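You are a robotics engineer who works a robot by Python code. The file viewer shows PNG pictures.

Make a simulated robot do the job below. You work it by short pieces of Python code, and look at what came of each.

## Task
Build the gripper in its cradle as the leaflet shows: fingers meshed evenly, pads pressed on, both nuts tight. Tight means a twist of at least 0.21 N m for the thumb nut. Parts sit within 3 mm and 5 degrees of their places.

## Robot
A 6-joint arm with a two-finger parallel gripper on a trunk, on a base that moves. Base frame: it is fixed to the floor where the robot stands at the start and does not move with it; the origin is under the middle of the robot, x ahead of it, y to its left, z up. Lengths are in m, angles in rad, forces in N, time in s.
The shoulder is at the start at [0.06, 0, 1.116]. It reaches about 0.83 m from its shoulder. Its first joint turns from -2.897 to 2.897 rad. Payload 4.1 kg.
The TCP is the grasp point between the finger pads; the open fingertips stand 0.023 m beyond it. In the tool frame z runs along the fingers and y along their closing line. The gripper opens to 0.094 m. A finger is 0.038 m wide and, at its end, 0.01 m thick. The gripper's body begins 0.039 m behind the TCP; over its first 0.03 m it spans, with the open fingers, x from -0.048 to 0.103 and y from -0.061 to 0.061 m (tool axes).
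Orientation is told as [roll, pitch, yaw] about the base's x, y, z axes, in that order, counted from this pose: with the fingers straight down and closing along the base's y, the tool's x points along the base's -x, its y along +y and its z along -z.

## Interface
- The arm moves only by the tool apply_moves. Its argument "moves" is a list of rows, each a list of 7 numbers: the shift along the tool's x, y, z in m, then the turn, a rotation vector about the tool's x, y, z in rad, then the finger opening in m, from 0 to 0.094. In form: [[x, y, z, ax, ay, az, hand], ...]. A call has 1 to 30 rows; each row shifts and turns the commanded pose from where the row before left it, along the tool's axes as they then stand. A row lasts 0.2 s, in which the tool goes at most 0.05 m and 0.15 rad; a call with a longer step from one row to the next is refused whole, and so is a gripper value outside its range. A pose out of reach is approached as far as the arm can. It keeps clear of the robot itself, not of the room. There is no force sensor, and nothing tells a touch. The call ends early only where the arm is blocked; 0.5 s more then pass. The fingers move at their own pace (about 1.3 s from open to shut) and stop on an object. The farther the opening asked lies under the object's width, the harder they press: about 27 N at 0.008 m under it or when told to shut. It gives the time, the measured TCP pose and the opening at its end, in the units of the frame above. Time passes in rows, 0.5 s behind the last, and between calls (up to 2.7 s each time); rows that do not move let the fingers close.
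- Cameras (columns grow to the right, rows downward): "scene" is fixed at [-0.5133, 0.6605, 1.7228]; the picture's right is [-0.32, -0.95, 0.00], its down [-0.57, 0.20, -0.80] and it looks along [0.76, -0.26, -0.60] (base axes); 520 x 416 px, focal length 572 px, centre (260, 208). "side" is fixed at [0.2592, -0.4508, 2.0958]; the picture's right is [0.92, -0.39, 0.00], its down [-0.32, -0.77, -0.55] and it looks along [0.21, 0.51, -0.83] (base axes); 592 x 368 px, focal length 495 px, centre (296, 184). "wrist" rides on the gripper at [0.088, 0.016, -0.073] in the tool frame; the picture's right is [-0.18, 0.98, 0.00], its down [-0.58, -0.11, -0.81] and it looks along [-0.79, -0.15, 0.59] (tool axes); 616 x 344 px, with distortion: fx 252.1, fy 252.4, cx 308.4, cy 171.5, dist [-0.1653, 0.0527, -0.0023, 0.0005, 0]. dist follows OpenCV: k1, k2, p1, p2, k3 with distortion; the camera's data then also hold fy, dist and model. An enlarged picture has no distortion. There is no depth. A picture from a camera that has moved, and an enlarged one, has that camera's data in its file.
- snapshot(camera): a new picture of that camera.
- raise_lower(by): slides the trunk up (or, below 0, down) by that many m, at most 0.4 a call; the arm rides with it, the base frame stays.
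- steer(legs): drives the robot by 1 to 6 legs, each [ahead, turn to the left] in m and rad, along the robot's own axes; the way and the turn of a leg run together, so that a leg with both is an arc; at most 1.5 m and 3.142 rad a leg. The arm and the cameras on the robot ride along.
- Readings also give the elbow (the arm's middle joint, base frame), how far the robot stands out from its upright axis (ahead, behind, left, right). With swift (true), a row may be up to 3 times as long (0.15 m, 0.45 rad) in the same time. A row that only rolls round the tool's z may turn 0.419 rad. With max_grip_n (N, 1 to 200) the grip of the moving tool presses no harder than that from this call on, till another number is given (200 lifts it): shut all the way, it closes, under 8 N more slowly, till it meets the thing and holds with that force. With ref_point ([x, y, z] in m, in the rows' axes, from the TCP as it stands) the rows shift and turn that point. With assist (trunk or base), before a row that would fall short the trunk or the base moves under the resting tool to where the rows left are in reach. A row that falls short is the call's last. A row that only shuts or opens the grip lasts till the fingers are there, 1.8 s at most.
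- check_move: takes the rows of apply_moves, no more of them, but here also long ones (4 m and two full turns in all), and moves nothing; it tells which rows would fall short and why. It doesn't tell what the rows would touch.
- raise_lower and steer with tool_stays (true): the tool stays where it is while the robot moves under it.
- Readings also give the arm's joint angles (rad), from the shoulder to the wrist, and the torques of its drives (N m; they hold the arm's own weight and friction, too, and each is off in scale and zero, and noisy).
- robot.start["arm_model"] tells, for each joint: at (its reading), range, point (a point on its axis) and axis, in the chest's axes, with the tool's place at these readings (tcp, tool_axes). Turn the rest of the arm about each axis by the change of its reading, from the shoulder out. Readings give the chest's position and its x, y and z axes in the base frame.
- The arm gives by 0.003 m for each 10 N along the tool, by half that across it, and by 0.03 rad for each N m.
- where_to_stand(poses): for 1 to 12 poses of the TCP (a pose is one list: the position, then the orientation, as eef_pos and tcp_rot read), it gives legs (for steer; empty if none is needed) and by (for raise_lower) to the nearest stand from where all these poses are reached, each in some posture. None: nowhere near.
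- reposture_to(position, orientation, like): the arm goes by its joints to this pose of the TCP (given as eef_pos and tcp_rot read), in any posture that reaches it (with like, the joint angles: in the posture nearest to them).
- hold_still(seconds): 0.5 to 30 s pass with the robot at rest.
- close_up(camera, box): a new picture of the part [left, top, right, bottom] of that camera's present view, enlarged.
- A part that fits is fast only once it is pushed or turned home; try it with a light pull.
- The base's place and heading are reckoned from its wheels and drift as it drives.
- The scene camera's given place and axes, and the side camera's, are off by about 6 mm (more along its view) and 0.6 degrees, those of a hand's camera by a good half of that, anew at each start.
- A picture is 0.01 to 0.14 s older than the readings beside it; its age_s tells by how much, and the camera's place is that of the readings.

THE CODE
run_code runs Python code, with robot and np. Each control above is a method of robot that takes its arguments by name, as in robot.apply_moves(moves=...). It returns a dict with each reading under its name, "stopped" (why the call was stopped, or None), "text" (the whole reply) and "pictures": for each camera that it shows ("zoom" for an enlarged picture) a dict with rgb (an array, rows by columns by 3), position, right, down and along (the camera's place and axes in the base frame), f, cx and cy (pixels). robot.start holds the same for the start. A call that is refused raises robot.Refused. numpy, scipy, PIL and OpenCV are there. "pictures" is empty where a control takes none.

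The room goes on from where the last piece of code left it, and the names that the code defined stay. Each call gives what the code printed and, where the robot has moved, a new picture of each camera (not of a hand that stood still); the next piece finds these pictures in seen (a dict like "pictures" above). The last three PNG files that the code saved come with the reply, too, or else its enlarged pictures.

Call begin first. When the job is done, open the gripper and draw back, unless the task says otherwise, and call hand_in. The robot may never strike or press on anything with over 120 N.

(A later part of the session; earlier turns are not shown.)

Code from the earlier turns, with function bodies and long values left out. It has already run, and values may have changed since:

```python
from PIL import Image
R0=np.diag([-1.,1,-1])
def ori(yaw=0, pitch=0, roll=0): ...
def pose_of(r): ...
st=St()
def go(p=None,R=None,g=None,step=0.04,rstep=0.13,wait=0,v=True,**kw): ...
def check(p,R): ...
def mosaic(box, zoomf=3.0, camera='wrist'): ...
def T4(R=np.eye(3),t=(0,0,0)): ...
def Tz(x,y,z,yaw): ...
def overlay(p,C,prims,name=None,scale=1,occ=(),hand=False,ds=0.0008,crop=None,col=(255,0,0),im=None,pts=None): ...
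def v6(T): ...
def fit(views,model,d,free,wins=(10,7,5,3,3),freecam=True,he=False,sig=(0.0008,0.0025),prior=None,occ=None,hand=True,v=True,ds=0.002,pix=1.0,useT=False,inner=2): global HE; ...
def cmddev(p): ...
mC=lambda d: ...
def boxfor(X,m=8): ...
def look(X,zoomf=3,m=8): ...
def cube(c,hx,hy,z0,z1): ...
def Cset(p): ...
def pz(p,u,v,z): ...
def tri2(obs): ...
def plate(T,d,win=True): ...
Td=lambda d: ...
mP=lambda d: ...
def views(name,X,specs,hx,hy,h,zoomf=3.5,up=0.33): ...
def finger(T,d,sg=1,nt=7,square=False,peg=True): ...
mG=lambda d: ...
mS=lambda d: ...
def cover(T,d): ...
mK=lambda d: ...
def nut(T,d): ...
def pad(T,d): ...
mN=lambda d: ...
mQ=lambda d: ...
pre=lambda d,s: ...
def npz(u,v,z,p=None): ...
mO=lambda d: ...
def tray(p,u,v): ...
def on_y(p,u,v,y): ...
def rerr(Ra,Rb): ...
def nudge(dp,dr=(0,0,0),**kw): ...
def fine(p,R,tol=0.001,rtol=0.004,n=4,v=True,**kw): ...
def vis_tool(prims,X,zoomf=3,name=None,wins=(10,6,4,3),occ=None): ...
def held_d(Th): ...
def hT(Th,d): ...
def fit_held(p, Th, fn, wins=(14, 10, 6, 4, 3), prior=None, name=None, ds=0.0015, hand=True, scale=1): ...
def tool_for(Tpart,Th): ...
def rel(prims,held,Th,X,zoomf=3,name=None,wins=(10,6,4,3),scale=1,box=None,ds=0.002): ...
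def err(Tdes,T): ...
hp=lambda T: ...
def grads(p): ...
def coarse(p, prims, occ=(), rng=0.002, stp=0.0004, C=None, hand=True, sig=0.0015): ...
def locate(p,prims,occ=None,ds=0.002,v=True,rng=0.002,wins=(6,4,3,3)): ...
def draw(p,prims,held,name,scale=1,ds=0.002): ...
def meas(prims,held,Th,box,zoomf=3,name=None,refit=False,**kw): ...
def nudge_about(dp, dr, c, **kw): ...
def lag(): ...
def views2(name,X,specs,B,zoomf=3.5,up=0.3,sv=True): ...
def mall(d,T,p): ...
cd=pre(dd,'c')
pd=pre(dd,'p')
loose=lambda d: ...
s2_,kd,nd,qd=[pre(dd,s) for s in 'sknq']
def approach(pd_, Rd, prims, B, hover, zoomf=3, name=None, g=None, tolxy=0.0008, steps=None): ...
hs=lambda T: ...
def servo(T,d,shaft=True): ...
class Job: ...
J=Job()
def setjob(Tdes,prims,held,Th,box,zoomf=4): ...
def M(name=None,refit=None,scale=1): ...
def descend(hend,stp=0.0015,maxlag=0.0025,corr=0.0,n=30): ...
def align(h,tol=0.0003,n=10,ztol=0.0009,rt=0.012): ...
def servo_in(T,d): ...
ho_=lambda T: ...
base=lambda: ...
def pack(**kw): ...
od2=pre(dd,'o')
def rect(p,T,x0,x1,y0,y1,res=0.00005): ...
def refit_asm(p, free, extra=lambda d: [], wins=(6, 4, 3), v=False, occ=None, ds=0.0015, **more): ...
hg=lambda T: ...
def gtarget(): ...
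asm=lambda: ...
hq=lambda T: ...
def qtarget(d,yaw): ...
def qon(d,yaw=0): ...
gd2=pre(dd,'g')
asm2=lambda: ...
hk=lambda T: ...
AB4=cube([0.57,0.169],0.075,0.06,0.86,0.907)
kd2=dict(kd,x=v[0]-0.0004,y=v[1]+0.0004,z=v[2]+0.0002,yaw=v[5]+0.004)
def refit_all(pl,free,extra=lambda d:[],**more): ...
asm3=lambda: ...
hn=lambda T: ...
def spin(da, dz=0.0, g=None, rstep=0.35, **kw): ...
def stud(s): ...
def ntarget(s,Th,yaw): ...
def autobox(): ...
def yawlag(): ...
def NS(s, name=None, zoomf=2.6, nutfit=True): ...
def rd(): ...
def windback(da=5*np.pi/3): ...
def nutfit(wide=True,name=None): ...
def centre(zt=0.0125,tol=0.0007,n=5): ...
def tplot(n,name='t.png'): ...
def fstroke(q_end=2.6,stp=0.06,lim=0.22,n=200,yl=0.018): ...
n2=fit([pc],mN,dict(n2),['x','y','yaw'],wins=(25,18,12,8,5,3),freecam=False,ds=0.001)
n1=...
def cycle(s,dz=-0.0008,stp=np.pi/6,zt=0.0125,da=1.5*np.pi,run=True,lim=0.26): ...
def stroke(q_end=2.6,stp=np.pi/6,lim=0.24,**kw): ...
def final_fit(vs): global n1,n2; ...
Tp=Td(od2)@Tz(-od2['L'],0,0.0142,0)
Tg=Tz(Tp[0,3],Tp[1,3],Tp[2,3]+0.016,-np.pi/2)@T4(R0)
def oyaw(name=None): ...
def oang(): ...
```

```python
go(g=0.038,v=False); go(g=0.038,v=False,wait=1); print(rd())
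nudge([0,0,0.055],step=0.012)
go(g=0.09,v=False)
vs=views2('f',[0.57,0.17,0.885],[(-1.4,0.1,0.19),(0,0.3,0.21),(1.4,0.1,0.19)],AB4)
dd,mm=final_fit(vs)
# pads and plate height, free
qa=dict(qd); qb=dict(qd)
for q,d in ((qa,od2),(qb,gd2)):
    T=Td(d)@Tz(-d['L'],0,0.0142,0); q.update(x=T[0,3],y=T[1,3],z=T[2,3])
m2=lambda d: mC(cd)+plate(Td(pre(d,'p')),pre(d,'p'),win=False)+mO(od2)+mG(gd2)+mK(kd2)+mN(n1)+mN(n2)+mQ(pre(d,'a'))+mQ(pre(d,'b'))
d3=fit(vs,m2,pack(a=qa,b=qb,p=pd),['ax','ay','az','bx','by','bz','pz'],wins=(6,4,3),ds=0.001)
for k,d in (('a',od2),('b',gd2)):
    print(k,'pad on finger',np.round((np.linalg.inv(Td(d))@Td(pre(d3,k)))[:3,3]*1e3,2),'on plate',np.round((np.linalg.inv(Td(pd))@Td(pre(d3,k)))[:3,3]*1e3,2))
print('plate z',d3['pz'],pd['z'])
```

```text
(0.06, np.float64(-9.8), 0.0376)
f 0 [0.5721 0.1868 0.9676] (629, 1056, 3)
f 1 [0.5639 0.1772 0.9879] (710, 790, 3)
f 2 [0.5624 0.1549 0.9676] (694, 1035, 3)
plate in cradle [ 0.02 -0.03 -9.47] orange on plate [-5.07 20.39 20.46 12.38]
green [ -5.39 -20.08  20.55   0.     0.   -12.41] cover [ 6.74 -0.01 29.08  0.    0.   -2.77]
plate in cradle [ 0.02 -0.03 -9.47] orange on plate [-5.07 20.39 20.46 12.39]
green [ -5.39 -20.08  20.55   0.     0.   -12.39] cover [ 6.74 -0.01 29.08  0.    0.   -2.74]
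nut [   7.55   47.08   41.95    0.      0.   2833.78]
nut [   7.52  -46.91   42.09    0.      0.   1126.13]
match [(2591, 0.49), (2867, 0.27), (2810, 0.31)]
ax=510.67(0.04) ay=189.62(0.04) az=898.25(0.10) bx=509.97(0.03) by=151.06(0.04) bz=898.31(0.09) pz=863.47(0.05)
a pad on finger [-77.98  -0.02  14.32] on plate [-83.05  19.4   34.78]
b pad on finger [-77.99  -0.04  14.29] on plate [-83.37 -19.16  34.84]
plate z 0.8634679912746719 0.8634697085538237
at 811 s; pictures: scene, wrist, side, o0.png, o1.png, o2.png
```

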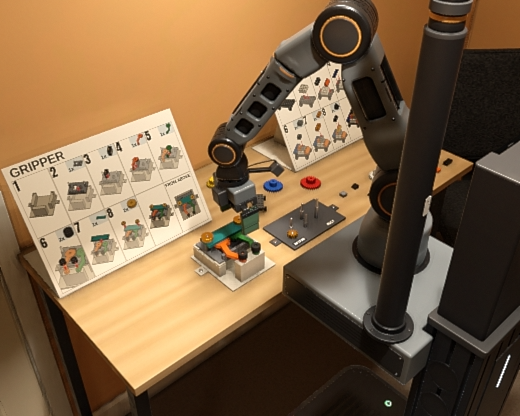

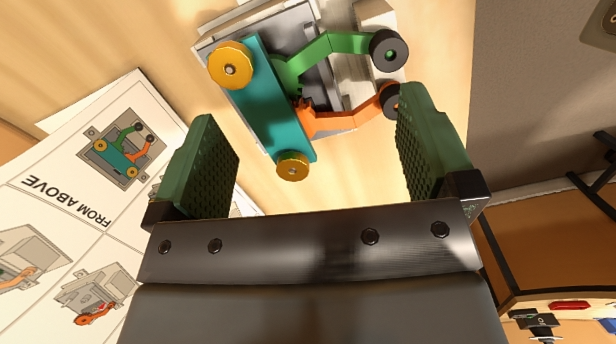

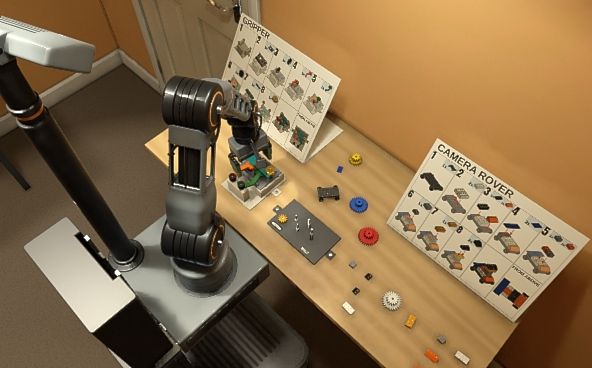

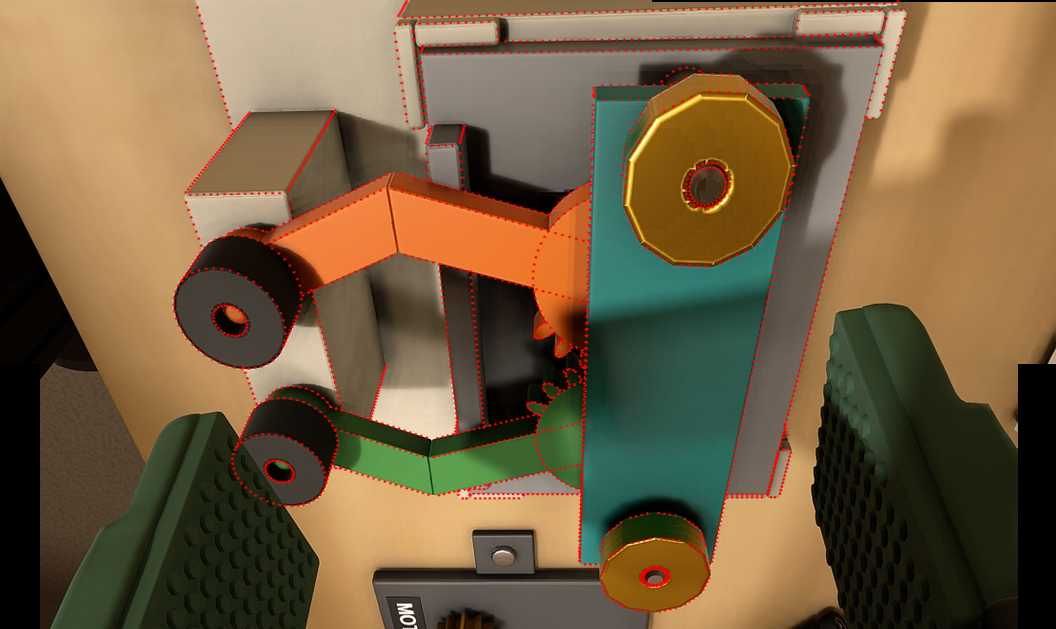

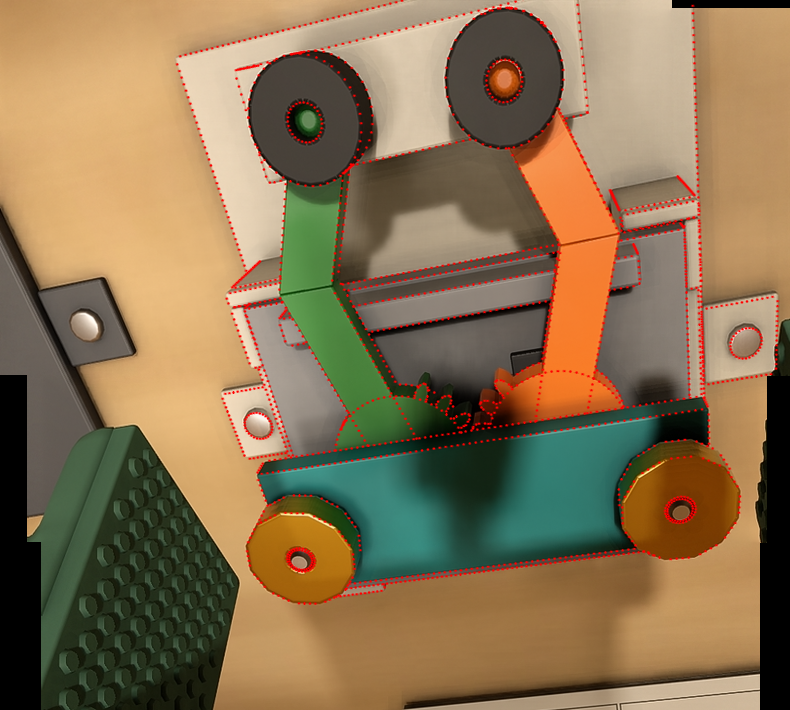

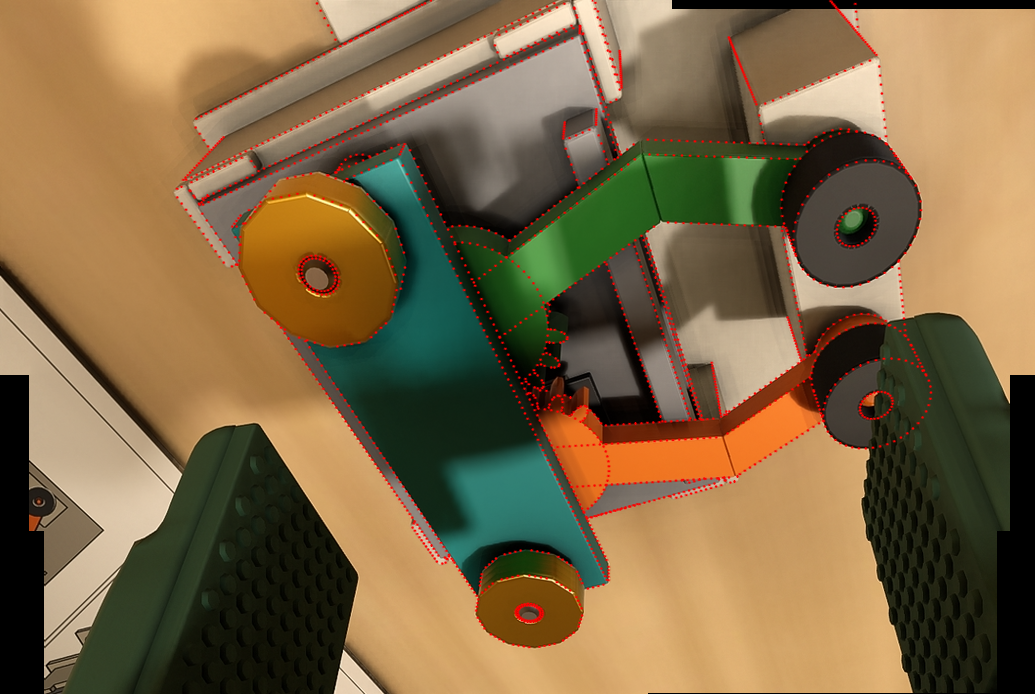

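```python
p=np.array([0.56,0.10,1.12]); R=ori(0.2); print(check(p,R))
nudge([0,0,0.08]); go(p,R,g=0.094)
robot.hold_still(seconds=3)
a=robot.start['pictures']['side']['rgb']; b=robot.snapshot(camera='side')['pictures']['side']['rgb']
Image.fromarray(np.vstack([a,b])).resize((1036,1288),Image.LANCZOS).save('a.png')
z=robot.close_up(camera='scene',box=[140,170,320,310])['pictures']['zoom']['rgb']; Image.fromarray(z).save('b.png')
```

```text
every row is in reach
 t 814.6 pos [0.5609 0.0999 1.1174] ypr [0.19  0.006 0.001] err mm [ 0.86 -0.14 -2.6 ] mrad [ -0.2   6.1 -10. ] w 0.0938 
    q [-0.325 -0.098  0.     2.192  0.003  1.052  0.133] tau [ 0.06 -7.16  0.59 -7.38 -0.2   0.11  0.03] chest z 1.1175
at 818 s; pictures: scene, wrist, side, a.png, b.png
```

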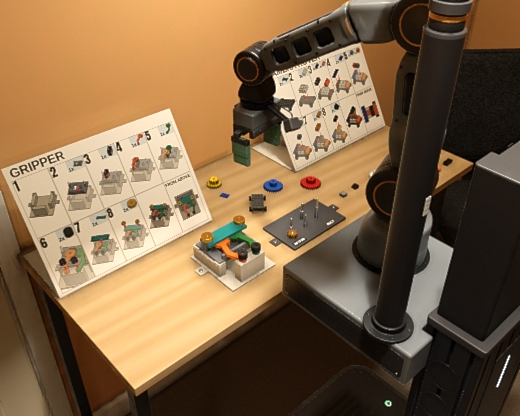

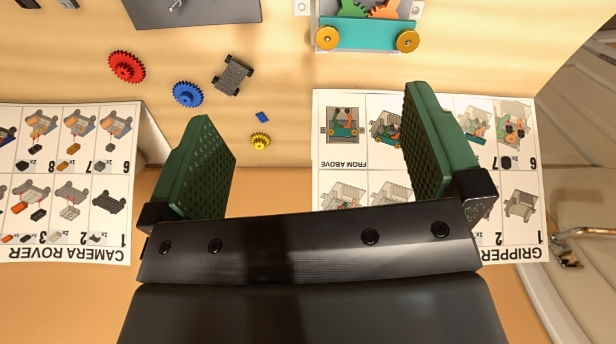

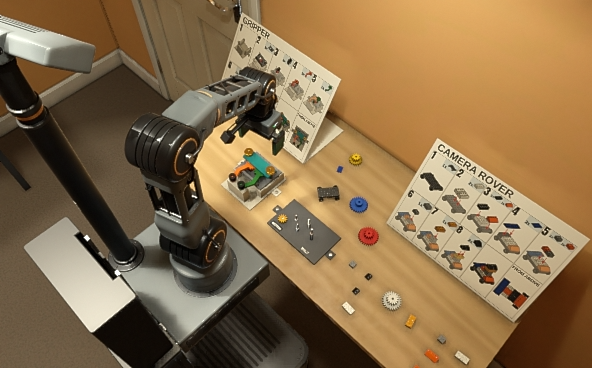

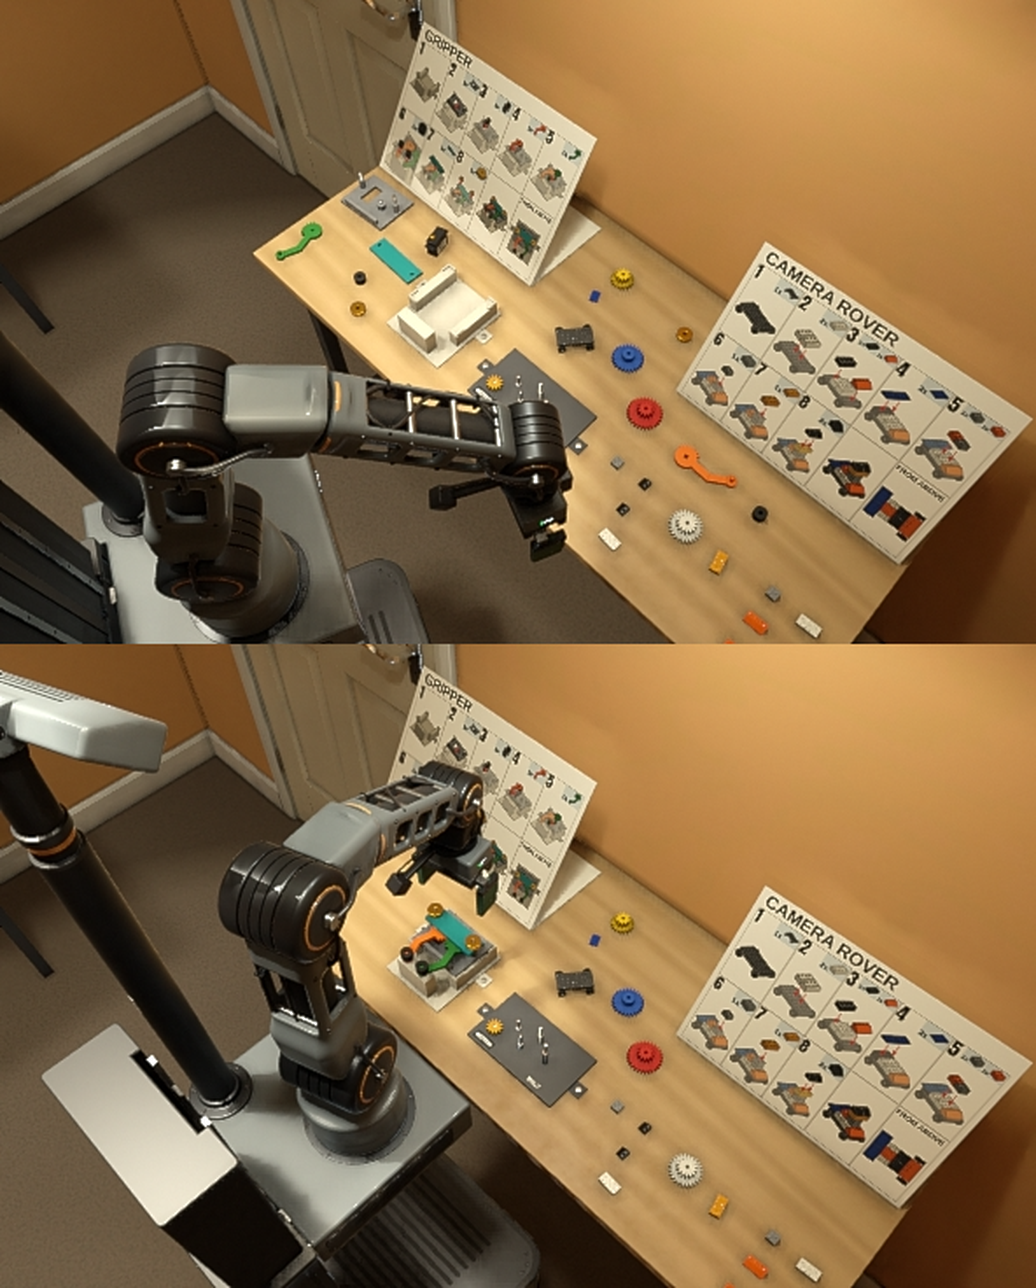

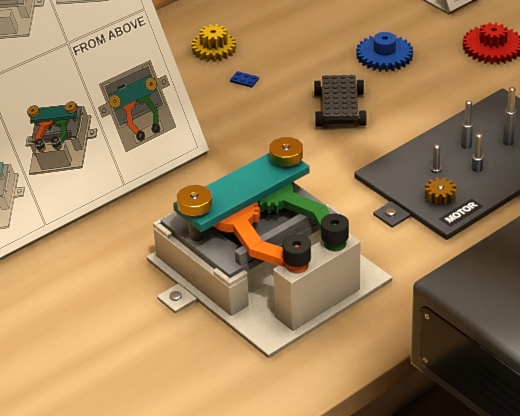

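Request:
hand_in()

```text
Handed in.
```

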